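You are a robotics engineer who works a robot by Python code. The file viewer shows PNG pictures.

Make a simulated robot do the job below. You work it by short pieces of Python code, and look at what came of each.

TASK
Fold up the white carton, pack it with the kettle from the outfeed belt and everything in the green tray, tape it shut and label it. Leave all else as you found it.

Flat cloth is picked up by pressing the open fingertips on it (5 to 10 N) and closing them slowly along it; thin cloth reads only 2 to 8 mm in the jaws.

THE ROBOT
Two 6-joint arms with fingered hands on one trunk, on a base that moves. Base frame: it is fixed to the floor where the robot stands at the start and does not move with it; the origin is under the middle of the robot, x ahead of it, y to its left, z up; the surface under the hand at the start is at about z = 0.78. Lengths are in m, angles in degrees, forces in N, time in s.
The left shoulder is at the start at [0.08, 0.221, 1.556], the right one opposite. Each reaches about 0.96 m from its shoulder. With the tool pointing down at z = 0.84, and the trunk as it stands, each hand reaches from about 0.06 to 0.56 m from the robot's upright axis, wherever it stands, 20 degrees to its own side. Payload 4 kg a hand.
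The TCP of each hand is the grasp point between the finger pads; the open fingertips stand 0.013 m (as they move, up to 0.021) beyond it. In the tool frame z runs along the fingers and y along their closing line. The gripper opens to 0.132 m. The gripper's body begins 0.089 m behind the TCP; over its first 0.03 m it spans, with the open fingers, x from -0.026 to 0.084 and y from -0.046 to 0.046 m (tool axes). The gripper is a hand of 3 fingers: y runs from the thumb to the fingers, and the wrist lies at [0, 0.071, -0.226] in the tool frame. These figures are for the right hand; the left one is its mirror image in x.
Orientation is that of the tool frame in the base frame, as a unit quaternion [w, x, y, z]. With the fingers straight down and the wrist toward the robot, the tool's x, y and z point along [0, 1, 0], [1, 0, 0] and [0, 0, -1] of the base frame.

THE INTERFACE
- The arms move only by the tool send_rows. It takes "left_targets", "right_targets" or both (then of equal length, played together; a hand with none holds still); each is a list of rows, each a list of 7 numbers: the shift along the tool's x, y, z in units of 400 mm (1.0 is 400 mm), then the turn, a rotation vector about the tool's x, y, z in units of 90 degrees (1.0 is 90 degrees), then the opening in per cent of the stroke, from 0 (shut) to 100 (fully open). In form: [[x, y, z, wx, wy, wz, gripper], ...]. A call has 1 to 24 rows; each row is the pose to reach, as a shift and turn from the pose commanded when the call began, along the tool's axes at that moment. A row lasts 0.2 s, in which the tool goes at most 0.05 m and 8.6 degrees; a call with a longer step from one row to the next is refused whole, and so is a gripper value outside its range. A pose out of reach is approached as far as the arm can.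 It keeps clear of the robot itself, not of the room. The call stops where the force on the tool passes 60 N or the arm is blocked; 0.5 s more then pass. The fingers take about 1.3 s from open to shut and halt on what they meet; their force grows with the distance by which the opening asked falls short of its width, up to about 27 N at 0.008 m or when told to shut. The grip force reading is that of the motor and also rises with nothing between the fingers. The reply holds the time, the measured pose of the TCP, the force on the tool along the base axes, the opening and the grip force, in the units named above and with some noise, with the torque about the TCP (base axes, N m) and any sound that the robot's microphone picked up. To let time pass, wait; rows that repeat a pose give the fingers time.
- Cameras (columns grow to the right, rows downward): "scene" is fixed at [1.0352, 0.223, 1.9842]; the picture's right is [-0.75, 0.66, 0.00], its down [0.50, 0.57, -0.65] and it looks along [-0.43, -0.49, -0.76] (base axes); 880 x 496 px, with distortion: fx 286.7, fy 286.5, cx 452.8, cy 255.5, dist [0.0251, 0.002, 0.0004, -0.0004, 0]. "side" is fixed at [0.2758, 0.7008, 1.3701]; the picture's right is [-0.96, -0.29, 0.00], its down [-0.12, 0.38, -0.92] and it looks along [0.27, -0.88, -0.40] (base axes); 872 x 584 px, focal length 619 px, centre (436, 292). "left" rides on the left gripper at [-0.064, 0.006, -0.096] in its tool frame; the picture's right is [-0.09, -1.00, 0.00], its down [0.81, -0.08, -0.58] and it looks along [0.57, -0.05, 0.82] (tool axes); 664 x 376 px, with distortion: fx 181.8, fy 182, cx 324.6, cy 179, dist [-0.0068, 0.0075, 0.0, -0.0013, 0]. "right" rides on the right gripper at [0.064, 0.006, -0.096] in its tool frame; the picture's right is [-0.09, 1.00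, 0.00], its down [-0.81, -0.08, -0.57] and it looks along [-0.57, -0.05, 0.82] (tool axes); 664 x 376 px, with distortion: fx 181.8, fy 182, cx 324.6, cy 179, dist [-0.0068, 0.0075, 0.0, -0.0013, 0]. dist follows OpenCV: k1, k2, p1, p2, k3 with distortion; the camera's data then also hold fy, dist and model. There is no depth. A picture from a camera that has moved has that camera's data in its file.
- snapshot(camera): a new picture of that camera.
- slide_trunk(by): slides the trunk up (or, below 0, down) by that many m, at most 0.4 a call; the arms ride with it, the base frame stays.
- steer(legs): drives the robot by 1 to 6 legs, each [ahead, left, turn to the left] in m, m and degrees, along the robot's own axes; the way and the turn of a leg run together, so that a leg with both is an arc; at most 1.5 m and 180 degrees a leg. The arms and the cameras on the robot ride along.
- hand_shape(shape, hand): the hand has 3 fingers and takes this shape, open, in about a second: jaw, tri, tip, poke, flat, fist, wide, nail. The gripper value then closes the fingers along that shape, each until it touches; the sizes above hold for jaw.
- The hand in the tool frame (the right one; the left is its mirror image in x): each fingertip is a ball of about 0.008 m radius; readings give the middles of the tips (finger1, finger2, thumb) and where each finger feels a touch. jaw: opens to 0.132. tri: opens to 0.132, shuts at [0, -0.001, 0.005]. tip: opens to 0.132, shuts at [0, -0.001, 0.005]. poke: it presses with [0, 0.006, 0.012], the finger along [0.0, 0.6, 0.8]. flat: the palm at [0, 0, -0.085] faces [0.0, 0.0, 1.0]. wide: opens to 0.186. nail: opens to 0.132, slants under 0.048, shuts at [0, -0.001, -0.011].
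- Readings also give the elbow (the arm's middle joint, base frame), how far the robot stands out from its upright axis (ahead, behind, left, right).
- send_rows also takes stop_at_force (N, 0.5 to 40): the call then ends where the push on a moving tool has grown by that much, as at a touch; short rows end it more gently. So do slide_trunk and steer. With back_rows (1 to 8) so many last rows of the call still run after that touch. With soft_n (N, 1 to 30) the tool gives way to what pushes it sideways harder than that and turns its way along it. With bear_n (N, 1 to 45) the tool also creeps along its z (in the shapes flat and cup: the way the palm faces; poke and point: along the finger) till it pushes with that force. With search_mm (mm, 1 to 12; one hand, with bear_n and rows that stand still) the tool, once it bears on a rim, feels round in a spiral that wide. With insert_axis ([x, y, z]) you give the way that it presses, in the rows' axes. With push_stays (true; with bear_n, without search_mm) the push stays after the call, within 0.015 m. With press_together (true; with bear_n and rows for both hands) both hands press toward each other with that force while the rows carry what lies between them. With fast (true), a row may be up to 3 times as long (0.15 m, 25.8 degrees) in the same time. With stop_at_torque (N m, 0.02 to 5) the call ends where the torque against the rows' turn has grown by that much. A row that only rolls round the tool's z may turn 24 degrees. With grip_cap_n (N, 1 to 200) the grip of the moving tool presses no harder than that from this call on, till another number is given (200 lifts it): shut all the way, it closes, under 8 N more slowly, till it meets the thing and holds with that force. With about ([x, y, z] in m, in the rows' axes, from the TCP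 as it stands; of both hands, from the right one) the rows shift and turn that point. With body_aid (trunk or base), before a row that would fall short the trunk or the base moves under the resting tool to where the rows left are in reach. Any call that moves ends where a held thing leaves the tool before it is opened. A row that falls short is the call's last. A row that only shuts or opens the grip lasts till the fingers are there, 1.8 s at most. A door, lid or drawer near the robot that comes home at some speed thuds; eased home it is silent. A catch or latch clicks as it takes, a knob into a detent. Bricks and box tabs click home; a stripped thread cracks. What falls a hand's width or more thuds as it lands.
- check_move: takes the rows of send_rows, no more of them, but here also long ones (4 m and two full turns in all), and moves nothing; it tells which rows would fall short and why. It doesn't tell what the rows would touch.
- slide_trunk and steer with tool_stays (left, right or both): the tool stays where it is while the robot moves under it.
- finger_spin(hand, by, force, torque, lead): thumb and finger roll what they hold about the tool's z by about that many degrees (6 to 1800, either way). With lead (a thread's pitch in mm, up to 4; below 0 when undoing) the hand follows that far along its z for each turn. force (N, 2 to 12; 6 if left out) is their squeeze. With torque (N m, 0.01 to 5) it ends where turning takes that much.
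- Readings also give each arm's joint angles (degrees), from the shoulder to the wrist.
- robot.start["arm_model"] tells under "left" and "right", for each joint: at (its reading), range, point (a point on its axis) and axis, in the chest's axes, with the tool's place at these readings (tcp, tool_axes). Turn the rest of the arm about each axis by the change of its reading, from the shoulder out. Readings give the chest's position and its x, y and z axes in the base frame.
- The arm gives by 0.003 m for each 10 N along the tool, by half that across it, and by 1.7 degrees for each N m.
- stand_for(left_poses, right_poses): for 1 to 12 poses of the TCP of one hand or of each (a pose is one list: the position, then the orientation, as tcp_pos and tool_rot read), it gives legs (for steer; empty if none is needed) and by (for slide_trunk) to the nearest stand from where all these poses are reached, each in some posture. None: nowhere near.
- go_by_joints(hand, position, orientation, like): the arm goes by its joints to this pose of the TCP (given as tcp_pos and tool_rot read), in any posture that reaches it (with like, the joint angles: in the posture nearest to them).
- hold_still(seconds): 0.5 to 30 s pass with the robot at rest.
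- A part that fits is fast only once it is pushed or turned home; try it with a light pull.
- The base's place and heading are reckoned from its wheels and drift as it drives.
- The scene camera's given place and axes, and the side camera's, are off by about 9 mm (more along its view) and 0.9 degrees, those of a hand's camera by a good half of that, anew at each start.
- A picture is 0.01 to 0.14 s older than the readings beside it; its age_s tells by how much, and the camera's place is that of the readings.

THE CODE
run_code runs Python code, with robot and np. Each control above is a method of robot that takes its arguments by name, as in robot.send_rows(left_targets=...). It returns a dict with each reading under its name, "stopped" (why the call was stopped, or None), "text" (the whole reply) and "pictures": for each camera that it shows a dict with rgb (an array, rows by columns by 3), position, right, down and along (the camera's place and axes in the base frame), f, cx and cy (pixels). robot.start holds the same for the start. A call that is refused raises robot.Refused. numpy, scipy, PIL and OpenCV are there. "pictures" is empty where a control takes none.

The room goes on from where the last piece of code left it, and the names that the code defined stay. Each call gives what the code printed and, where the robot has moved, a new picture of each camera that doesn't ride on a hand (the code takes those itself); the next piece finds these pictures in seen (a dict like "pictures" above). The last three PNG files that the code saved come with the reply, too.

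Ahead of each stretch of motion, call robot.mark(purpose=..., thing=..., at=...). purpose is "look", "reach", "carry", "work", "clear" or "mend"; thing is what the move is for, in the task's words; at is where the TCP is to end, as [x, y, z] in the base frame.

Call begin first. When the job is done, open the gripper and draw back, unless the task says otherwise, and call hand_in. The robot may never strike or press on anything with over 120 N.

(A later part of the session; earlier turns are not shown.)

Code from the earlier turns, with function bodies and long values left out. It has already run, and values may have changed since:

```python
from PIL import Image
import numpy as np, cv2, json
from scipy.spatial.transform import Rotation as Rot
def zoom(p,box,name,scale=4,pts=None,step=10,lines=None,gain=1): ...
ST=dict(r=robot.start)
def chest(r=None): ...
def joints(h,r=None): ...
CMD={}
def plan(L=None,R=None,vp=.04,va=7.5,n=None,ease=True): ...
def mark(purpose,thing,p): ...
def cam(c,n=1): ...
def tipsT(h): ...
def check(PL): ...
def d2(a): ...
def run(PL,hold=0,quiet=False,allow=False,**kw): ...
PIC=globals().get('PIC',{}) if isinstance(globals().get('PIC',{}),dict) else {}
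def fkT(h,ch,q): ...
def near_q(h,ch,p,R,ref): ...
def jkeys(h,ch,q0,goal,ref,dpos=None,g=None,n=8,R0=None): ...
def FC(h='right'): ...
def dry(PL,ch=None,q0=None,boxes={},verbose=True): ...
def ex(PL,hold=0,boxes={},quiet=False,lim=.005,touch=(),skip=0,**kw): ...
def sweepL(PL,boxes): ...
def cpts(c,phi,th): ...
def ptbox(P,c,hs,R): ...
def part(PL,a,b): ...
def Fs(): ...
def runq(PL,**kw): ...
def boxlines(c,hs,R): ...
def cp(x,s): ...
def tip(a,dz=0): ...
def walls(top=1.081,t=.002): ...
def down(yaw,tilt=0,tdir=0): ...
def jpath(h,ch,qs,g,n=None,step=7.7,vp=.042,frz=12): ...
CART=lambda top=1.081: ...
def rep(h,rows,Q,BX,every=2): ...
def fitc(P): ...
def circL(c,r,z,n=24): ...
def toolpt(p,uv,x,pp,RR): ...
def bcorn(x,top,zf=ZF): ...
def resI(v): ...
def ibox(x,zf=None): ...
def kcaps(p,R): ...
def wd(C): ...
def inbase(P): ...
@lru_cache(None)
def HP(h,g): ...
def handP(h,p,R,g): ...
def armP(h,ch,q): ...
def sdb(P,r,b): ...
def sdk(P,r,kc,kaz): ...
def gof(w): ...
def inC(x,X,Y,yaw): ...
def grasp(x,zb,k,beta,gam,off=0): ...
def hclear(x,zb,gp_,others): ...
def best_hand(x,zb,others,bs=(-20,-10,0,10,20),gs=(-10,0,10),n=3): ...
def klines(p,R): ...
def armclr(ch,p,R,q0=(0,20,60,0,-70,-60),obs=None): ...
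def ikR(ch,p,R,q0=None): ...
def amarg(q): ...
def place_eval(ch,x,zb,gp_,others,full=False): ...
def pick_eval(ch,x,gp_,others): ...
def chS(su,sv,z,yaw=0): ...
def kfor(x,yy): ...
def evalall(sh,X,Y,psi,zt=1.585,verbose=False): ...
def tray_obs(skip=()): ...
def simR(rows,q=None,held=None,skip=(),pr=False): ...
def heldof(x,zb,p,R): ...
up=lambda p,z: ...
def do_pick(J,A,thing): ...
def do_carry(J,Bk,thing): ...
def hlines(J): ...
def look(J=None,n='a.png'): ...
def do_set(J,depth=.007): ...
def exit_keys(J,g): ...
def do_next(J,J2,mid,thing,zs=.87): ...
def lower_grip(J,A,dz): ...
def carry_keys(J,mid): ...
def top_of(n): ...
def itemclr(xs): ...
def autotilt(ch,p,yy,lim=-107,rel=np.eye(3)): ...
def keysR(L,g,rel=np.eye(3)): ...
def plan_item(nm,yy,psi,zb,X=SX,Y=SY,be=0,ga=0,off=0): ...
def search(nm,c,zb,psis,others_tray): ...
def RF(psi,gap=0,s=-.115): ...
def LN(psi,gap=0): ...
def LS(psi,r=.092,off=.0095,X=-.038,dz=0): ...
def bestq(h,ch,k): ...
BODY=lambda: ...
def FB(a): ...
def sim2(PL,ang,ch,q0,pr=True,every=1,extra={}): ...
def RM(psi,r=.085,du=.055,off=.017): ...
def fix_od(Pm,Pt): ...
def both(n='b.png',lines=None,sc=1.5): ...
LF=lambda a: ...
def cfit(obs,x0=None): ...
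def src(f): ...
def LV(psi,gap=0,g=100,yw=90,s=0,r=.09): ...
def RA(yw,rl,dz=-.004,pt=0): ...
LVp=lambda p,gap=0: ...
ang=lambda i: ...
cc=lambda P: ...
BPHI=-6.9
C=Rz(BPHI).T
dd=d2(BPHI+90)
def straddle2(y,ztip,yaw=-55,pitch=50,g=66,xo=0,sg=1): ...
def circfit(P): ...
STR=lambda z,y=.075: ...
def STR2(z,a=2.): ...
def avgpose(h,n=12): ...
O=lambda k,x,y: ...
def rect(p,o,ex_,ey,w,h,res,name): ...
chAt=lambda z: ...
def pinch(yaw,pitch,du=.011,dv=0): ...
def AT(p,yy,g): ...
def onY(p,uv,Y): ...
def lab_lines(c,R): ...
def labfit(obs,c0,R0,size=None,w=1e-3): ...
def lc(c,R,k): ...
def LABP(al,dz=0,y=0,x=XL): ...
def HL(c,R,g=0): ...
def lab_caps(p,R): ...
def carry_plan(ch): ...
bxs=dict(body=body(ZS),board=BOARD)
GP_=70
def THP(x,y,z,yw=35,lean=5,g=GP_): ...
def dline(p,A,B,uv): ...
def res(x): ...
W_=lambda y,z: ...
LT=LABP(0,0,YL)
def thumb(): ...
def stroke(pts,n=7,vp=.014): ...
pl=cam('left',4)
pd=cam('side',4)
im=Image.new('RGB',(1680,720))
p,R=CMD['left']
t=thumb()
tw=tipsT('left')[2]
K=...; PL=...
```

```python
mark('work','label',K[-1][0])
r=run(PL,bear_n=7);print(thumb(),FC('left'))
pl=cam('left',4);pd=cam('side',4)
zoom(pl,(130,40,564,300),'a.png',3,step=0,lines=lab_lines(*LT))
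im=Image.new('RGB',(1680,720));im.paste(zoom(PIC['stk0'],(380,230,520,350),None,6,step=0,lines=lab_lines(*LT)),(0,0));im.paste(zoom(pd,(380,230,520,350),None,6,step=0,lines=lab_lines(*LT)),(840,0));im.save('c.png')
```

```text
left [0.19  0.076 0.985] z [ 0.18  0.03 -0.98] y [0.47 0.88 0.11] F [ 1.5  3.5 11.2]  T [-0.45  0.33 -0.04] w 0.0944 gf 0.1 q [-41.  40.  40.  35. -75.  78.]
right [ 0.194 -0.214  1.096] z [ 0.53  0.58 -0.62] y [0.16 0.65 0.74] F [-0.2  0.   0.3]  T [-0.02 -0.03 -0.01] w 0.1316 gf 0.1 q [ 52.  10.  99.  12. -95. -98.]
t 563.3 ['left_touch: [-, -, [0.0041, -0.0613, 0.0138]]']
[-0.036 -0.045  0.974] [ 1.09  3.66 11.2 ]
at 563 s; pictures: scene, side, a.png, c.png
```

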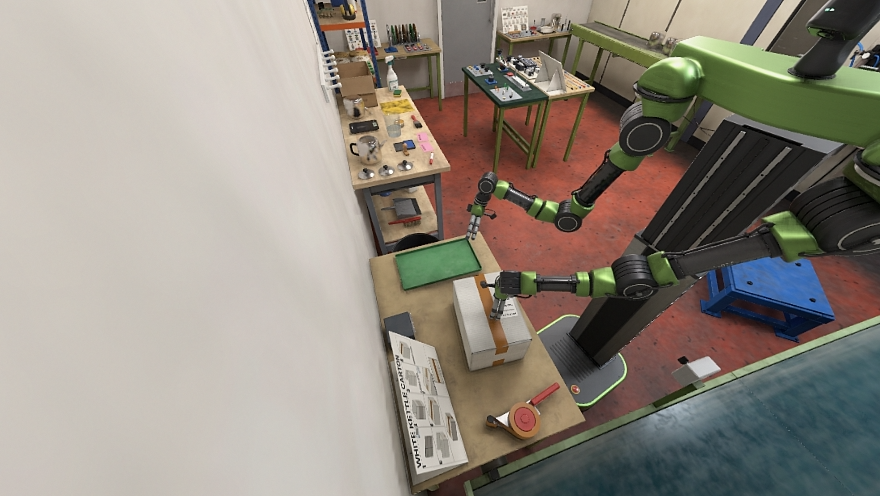

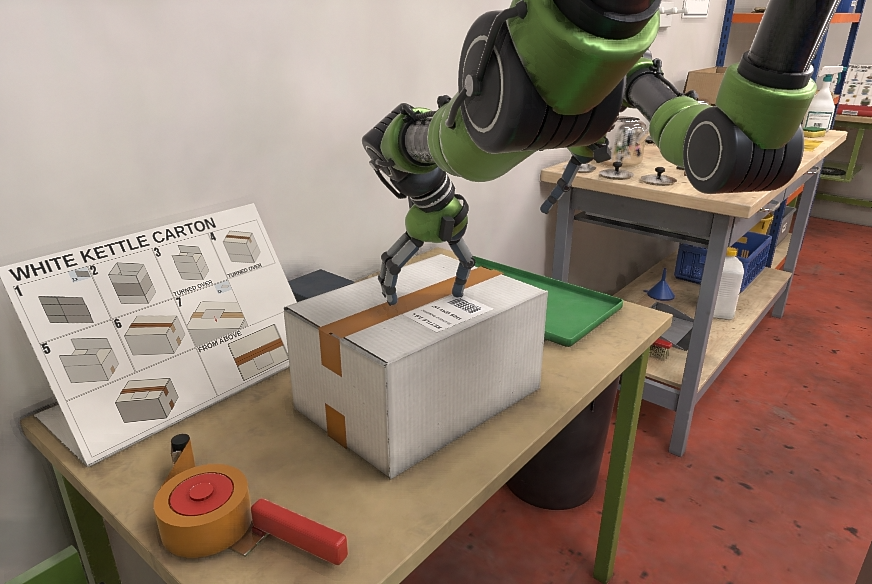

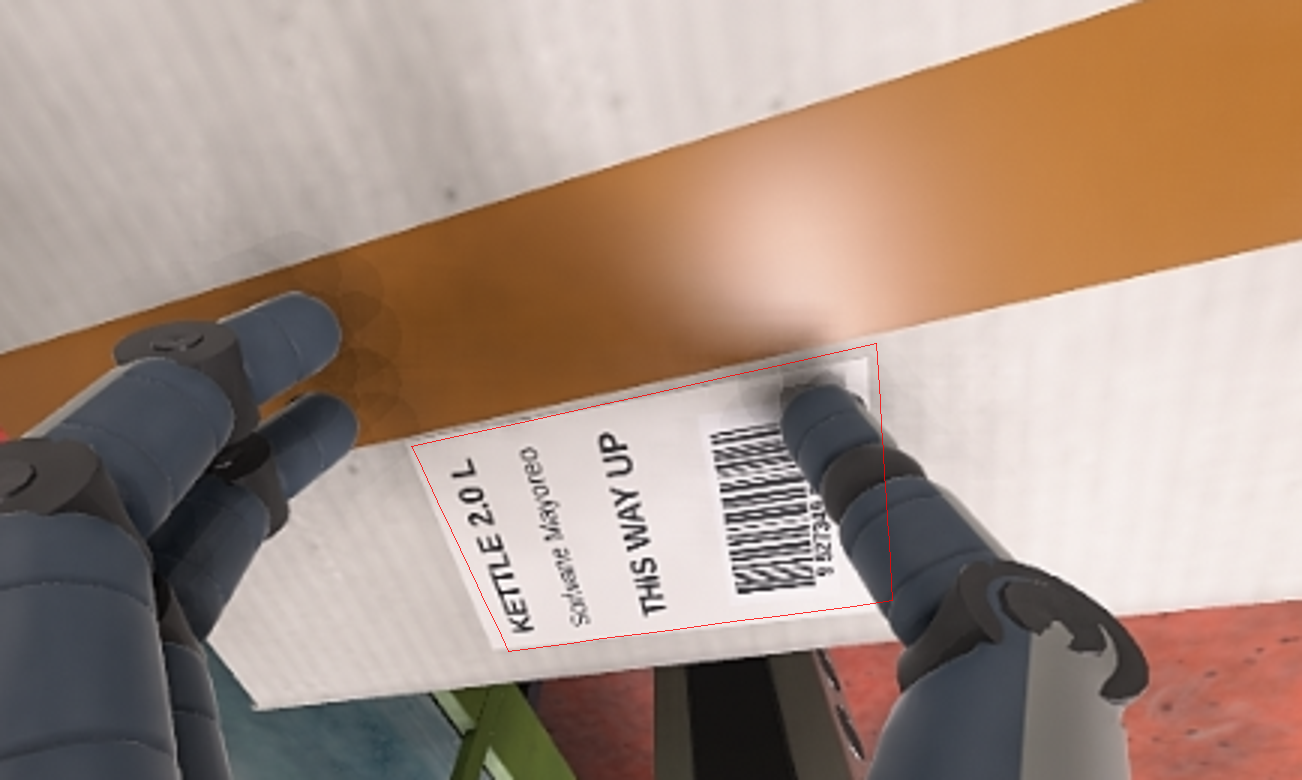

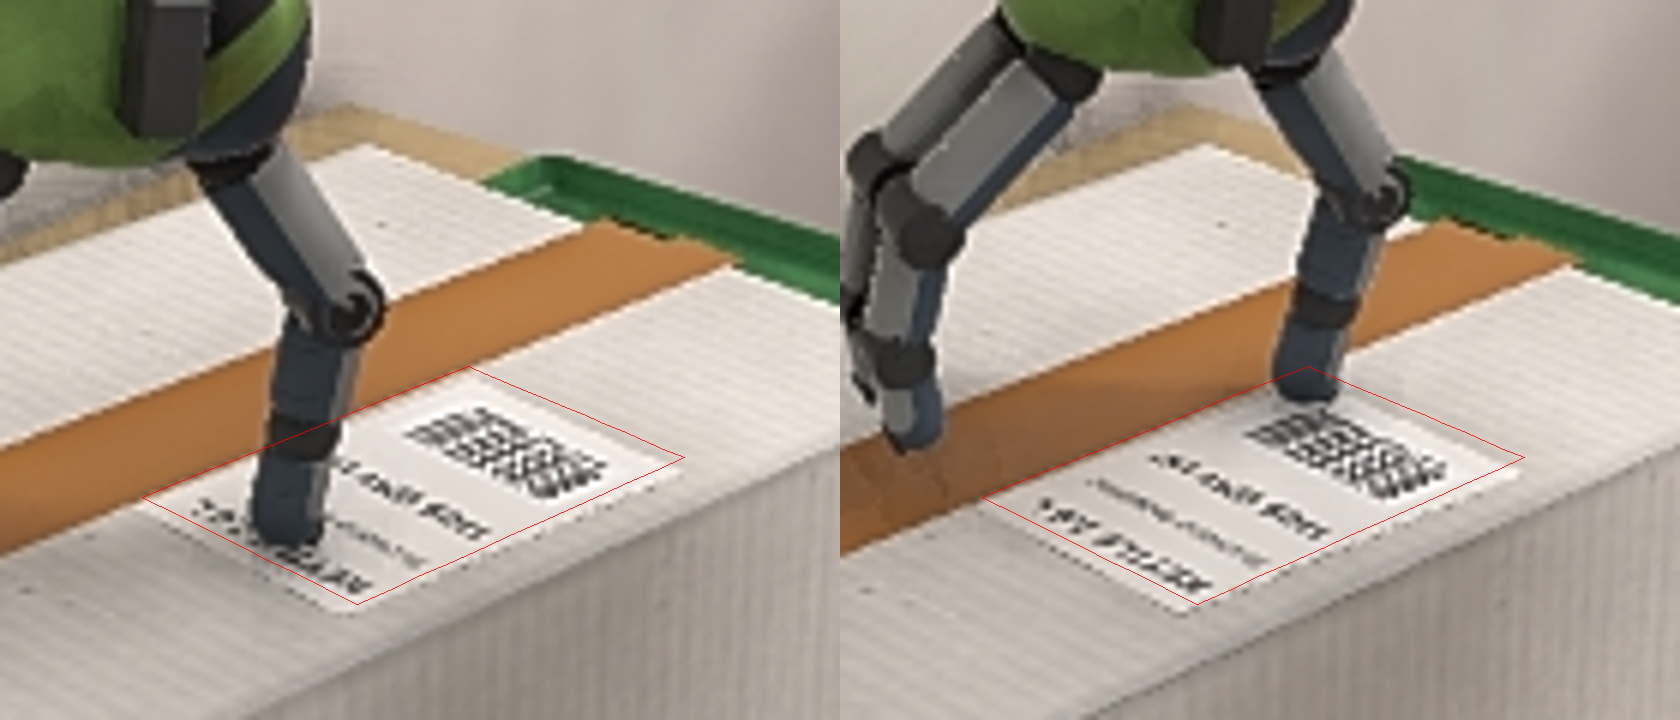

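```python
ch=chest();p,R=CMD['left'];up=(p+[0,0,.04],R,GP_);qu=near_q('left',ch,up[0],up[1],np.degrees(joints('left')))
qLR=[-12,12,98,30,-92,72];REST_L=fkT('left',ch,np.radians(qLR));print(REST_L[0])
Lk=[(p+[0,0,.012],R,GP_),up]+jkeys('left',ch,qu,REST_L,qLR,dpos=[(.4,(0,0,.02))],n=5,g=(GP_,100))
mark('clear','label',REST_L[0])
r=ex(plan(L=Lk,vp=.04,va=7),boxes=bxs,touch=('body_l',));print(ST['clr']['body_l'].round(3))
ps=cam('scene',6);pd=cam('side',4)
zoom(ps,(360,220,600,496),'a.png',4,step=0);zoom(pd,(0,180,700,584),'b.png',2,step=0)
both('c.png')
```

```text
[0.203 0.382 1.096]
left n 11 err 0.0000 margin [ 67.  78.  41. 129.  23.  89.] min|j6| 77 step 8 end [-12.  12.  98.  30. -92.  72.]
  arms 0.178@0 {'table_l': (0.203, 0), 'body_l': (0.016, 0), 'board_l': (0.295, 0)}
left [0.2   0.381 1.095] z [ 0.5   0.16 -0.85] y [0.17 0.94 0.28] F [ 0.1  0.5 -0.5]  T [-0.04  0.03 -0.02] w 0.1304 gf 0.0 q [-13.  11. 100.  29. -92.  72.]
right [ 0.196 -0.214  1.096] z [ 0.53  0.58 -0.62] y [0.16 0.65 0.74] F [-0.5  0.2  0. ]  T [-0.01  0.04 -0.01] w 0.1316 gf 0.0 q [ 53.  10.  98.  12. -95. -98.]
t 565.9 []
[0.016 0.041 0.05  0.06  0.071 0.076 0.079 0.084 0.095 0.111 0.121]
at 566 s; pictures: scene, side, a.png, b.png, c.png
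```

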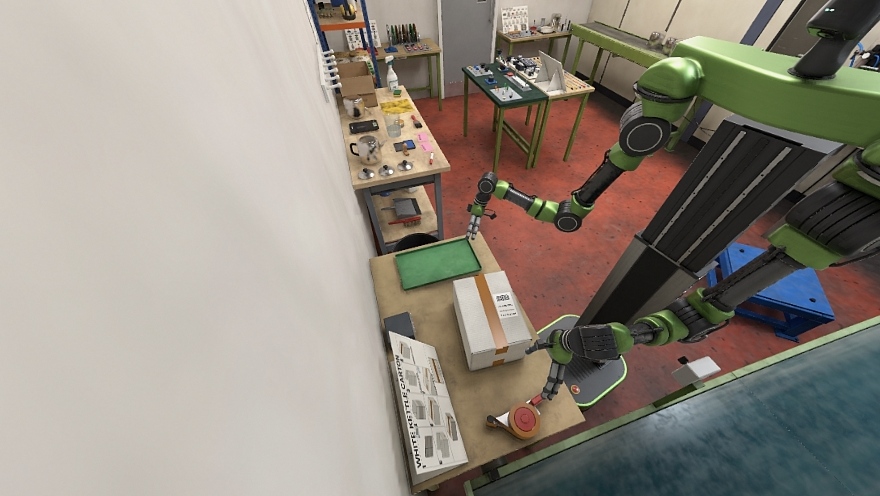

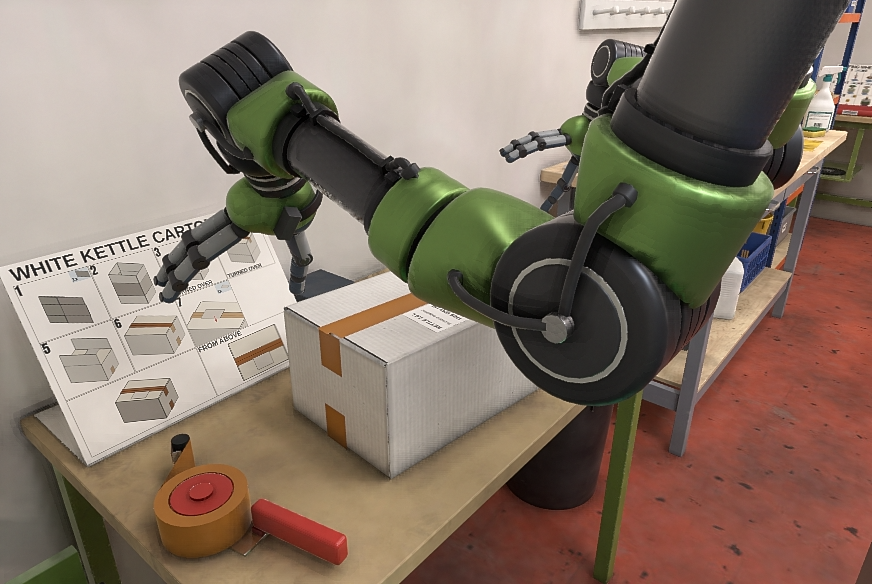

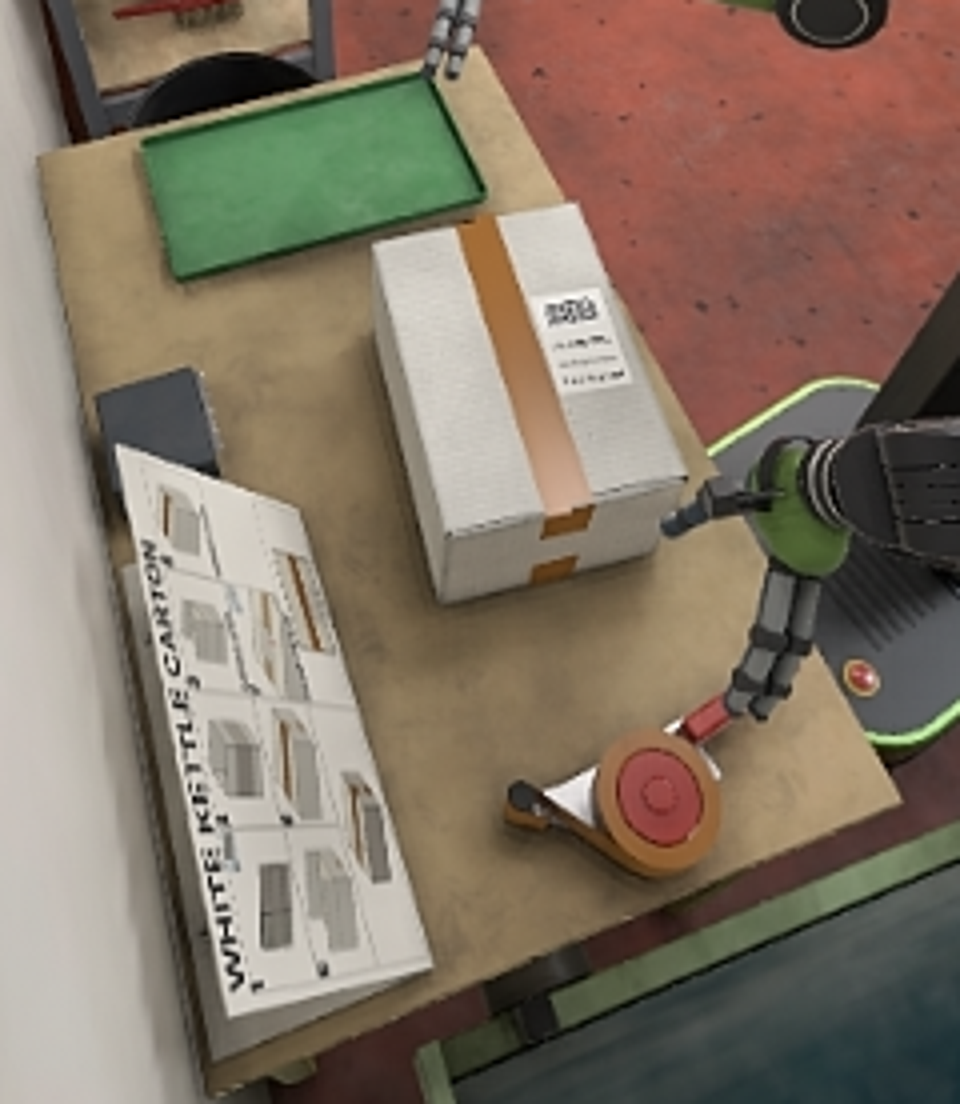

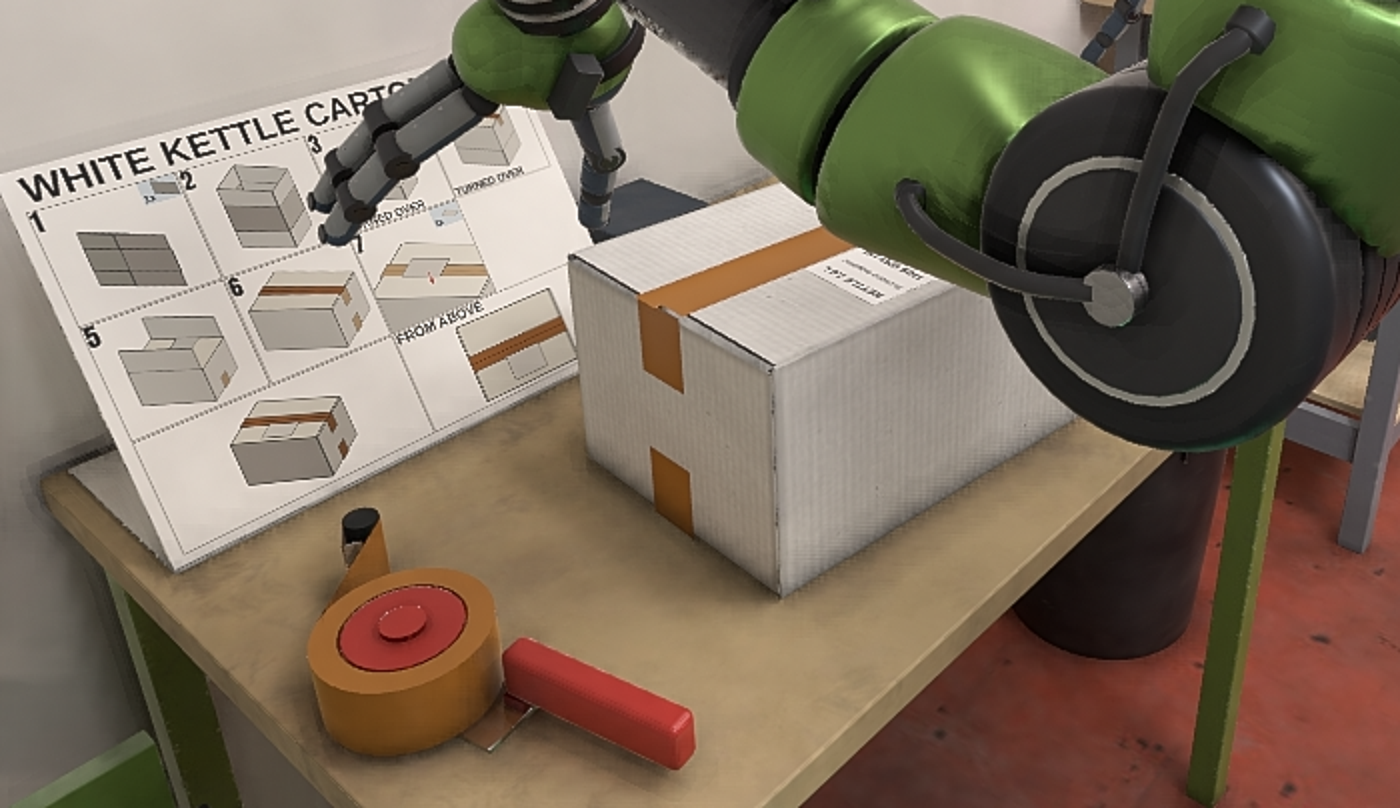

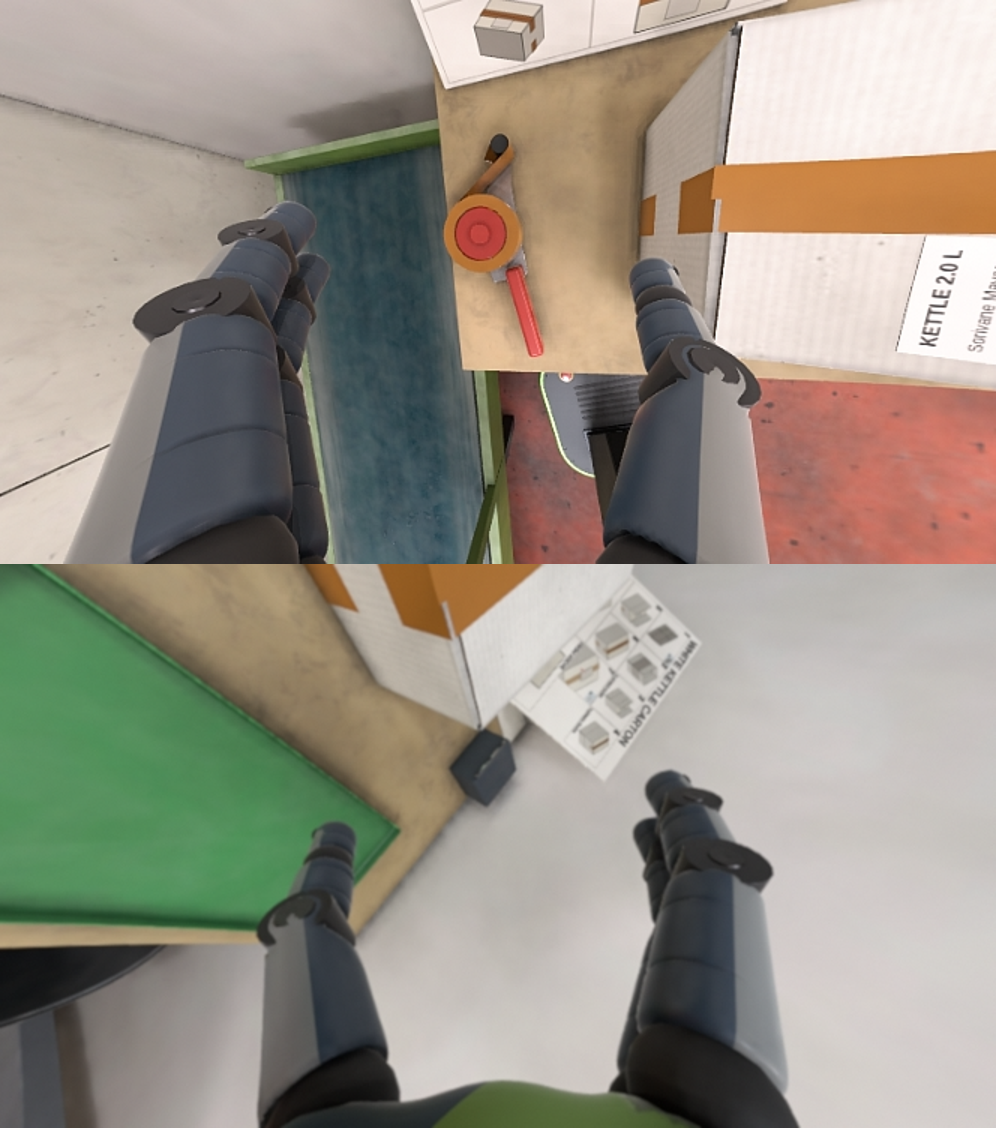

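```python
s0=np.asarray(robot.start['pictures']['scene']['rgb'],float);s1=np.asarray(ps['rgb'],float)
im=Image.new('RGB',(1680,992));im.paste(Image.fromarray(s0.astype(np.uint8)).crop((320,0,880,496)).resize((840,744)),(0,0));im.paste(Image.fromarray(s1.astype(np.uint8)).crop((320,0,880,496)).resize((840,744)),(840,0));im.crop((0,0,1680,744)).save('a.png')
g0_,g1_=s0.mean(2),s1.mean(2);g1_=g1_*np.median(g0_)/np.median(g1_)
Image.fromarray(np.clip(np.stack([g0_,g1_,g1_],-1),0,255).astype(np.uint8)).crop((320,0,880,496)).resize((1232,1091)).save('b.png')
```

```text
at 566 s; pictures: a.png, b.png
```

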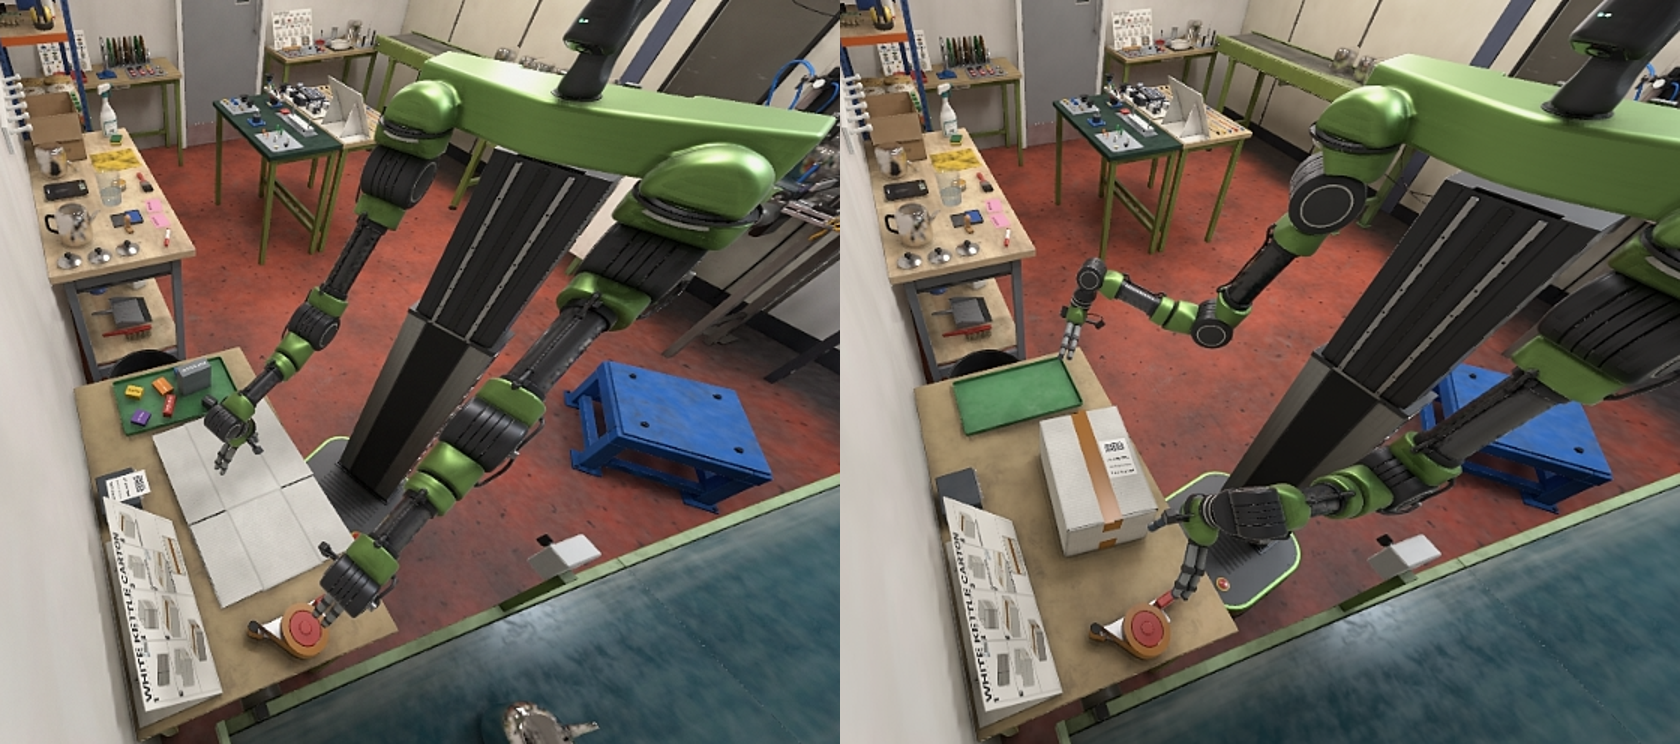

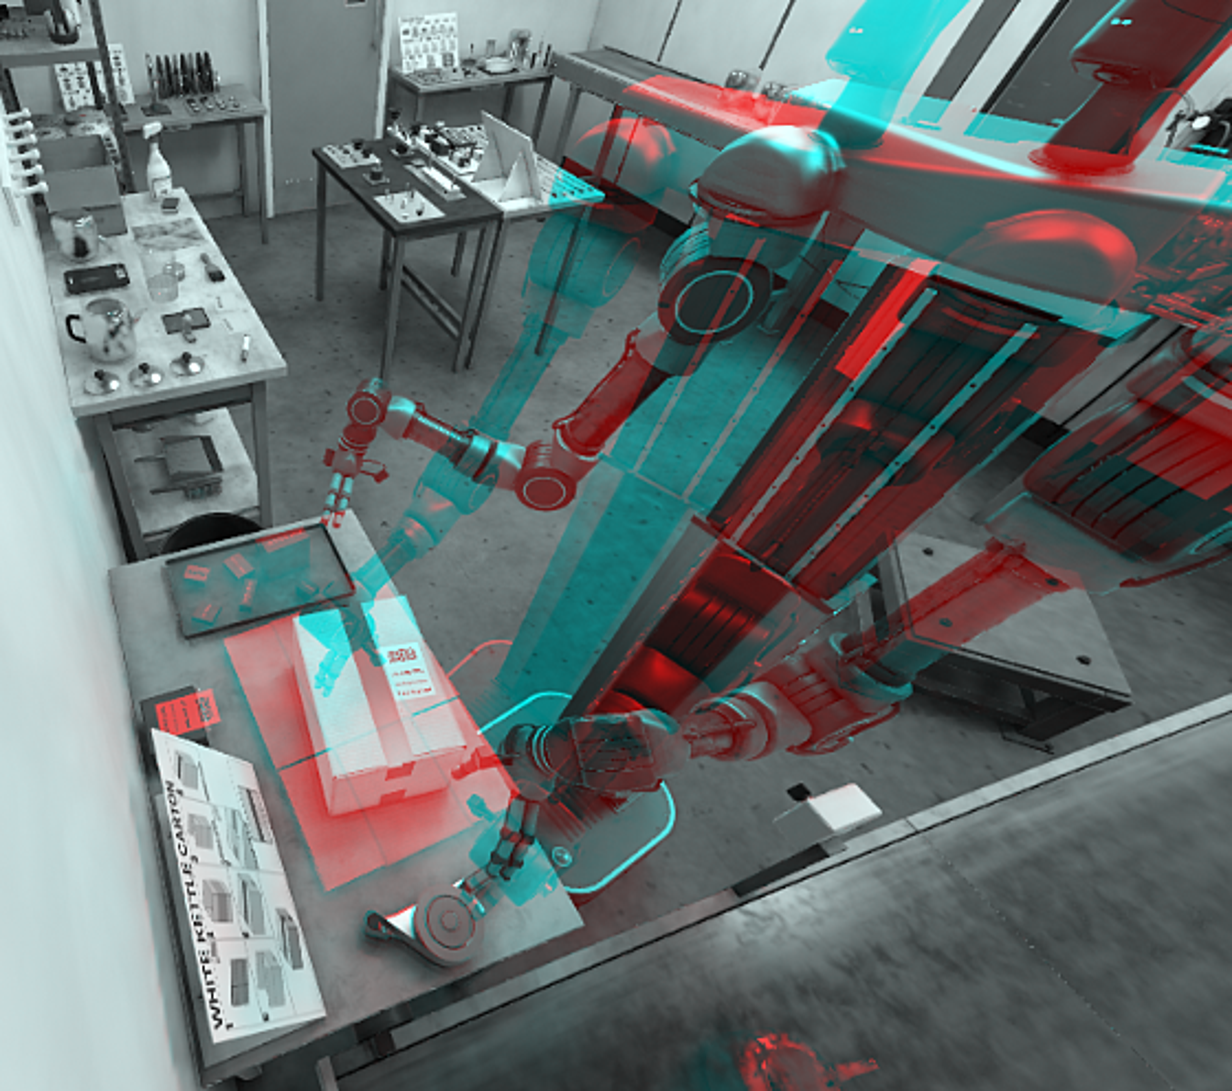

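Request:
hand_in()

```text
Handed in.
```

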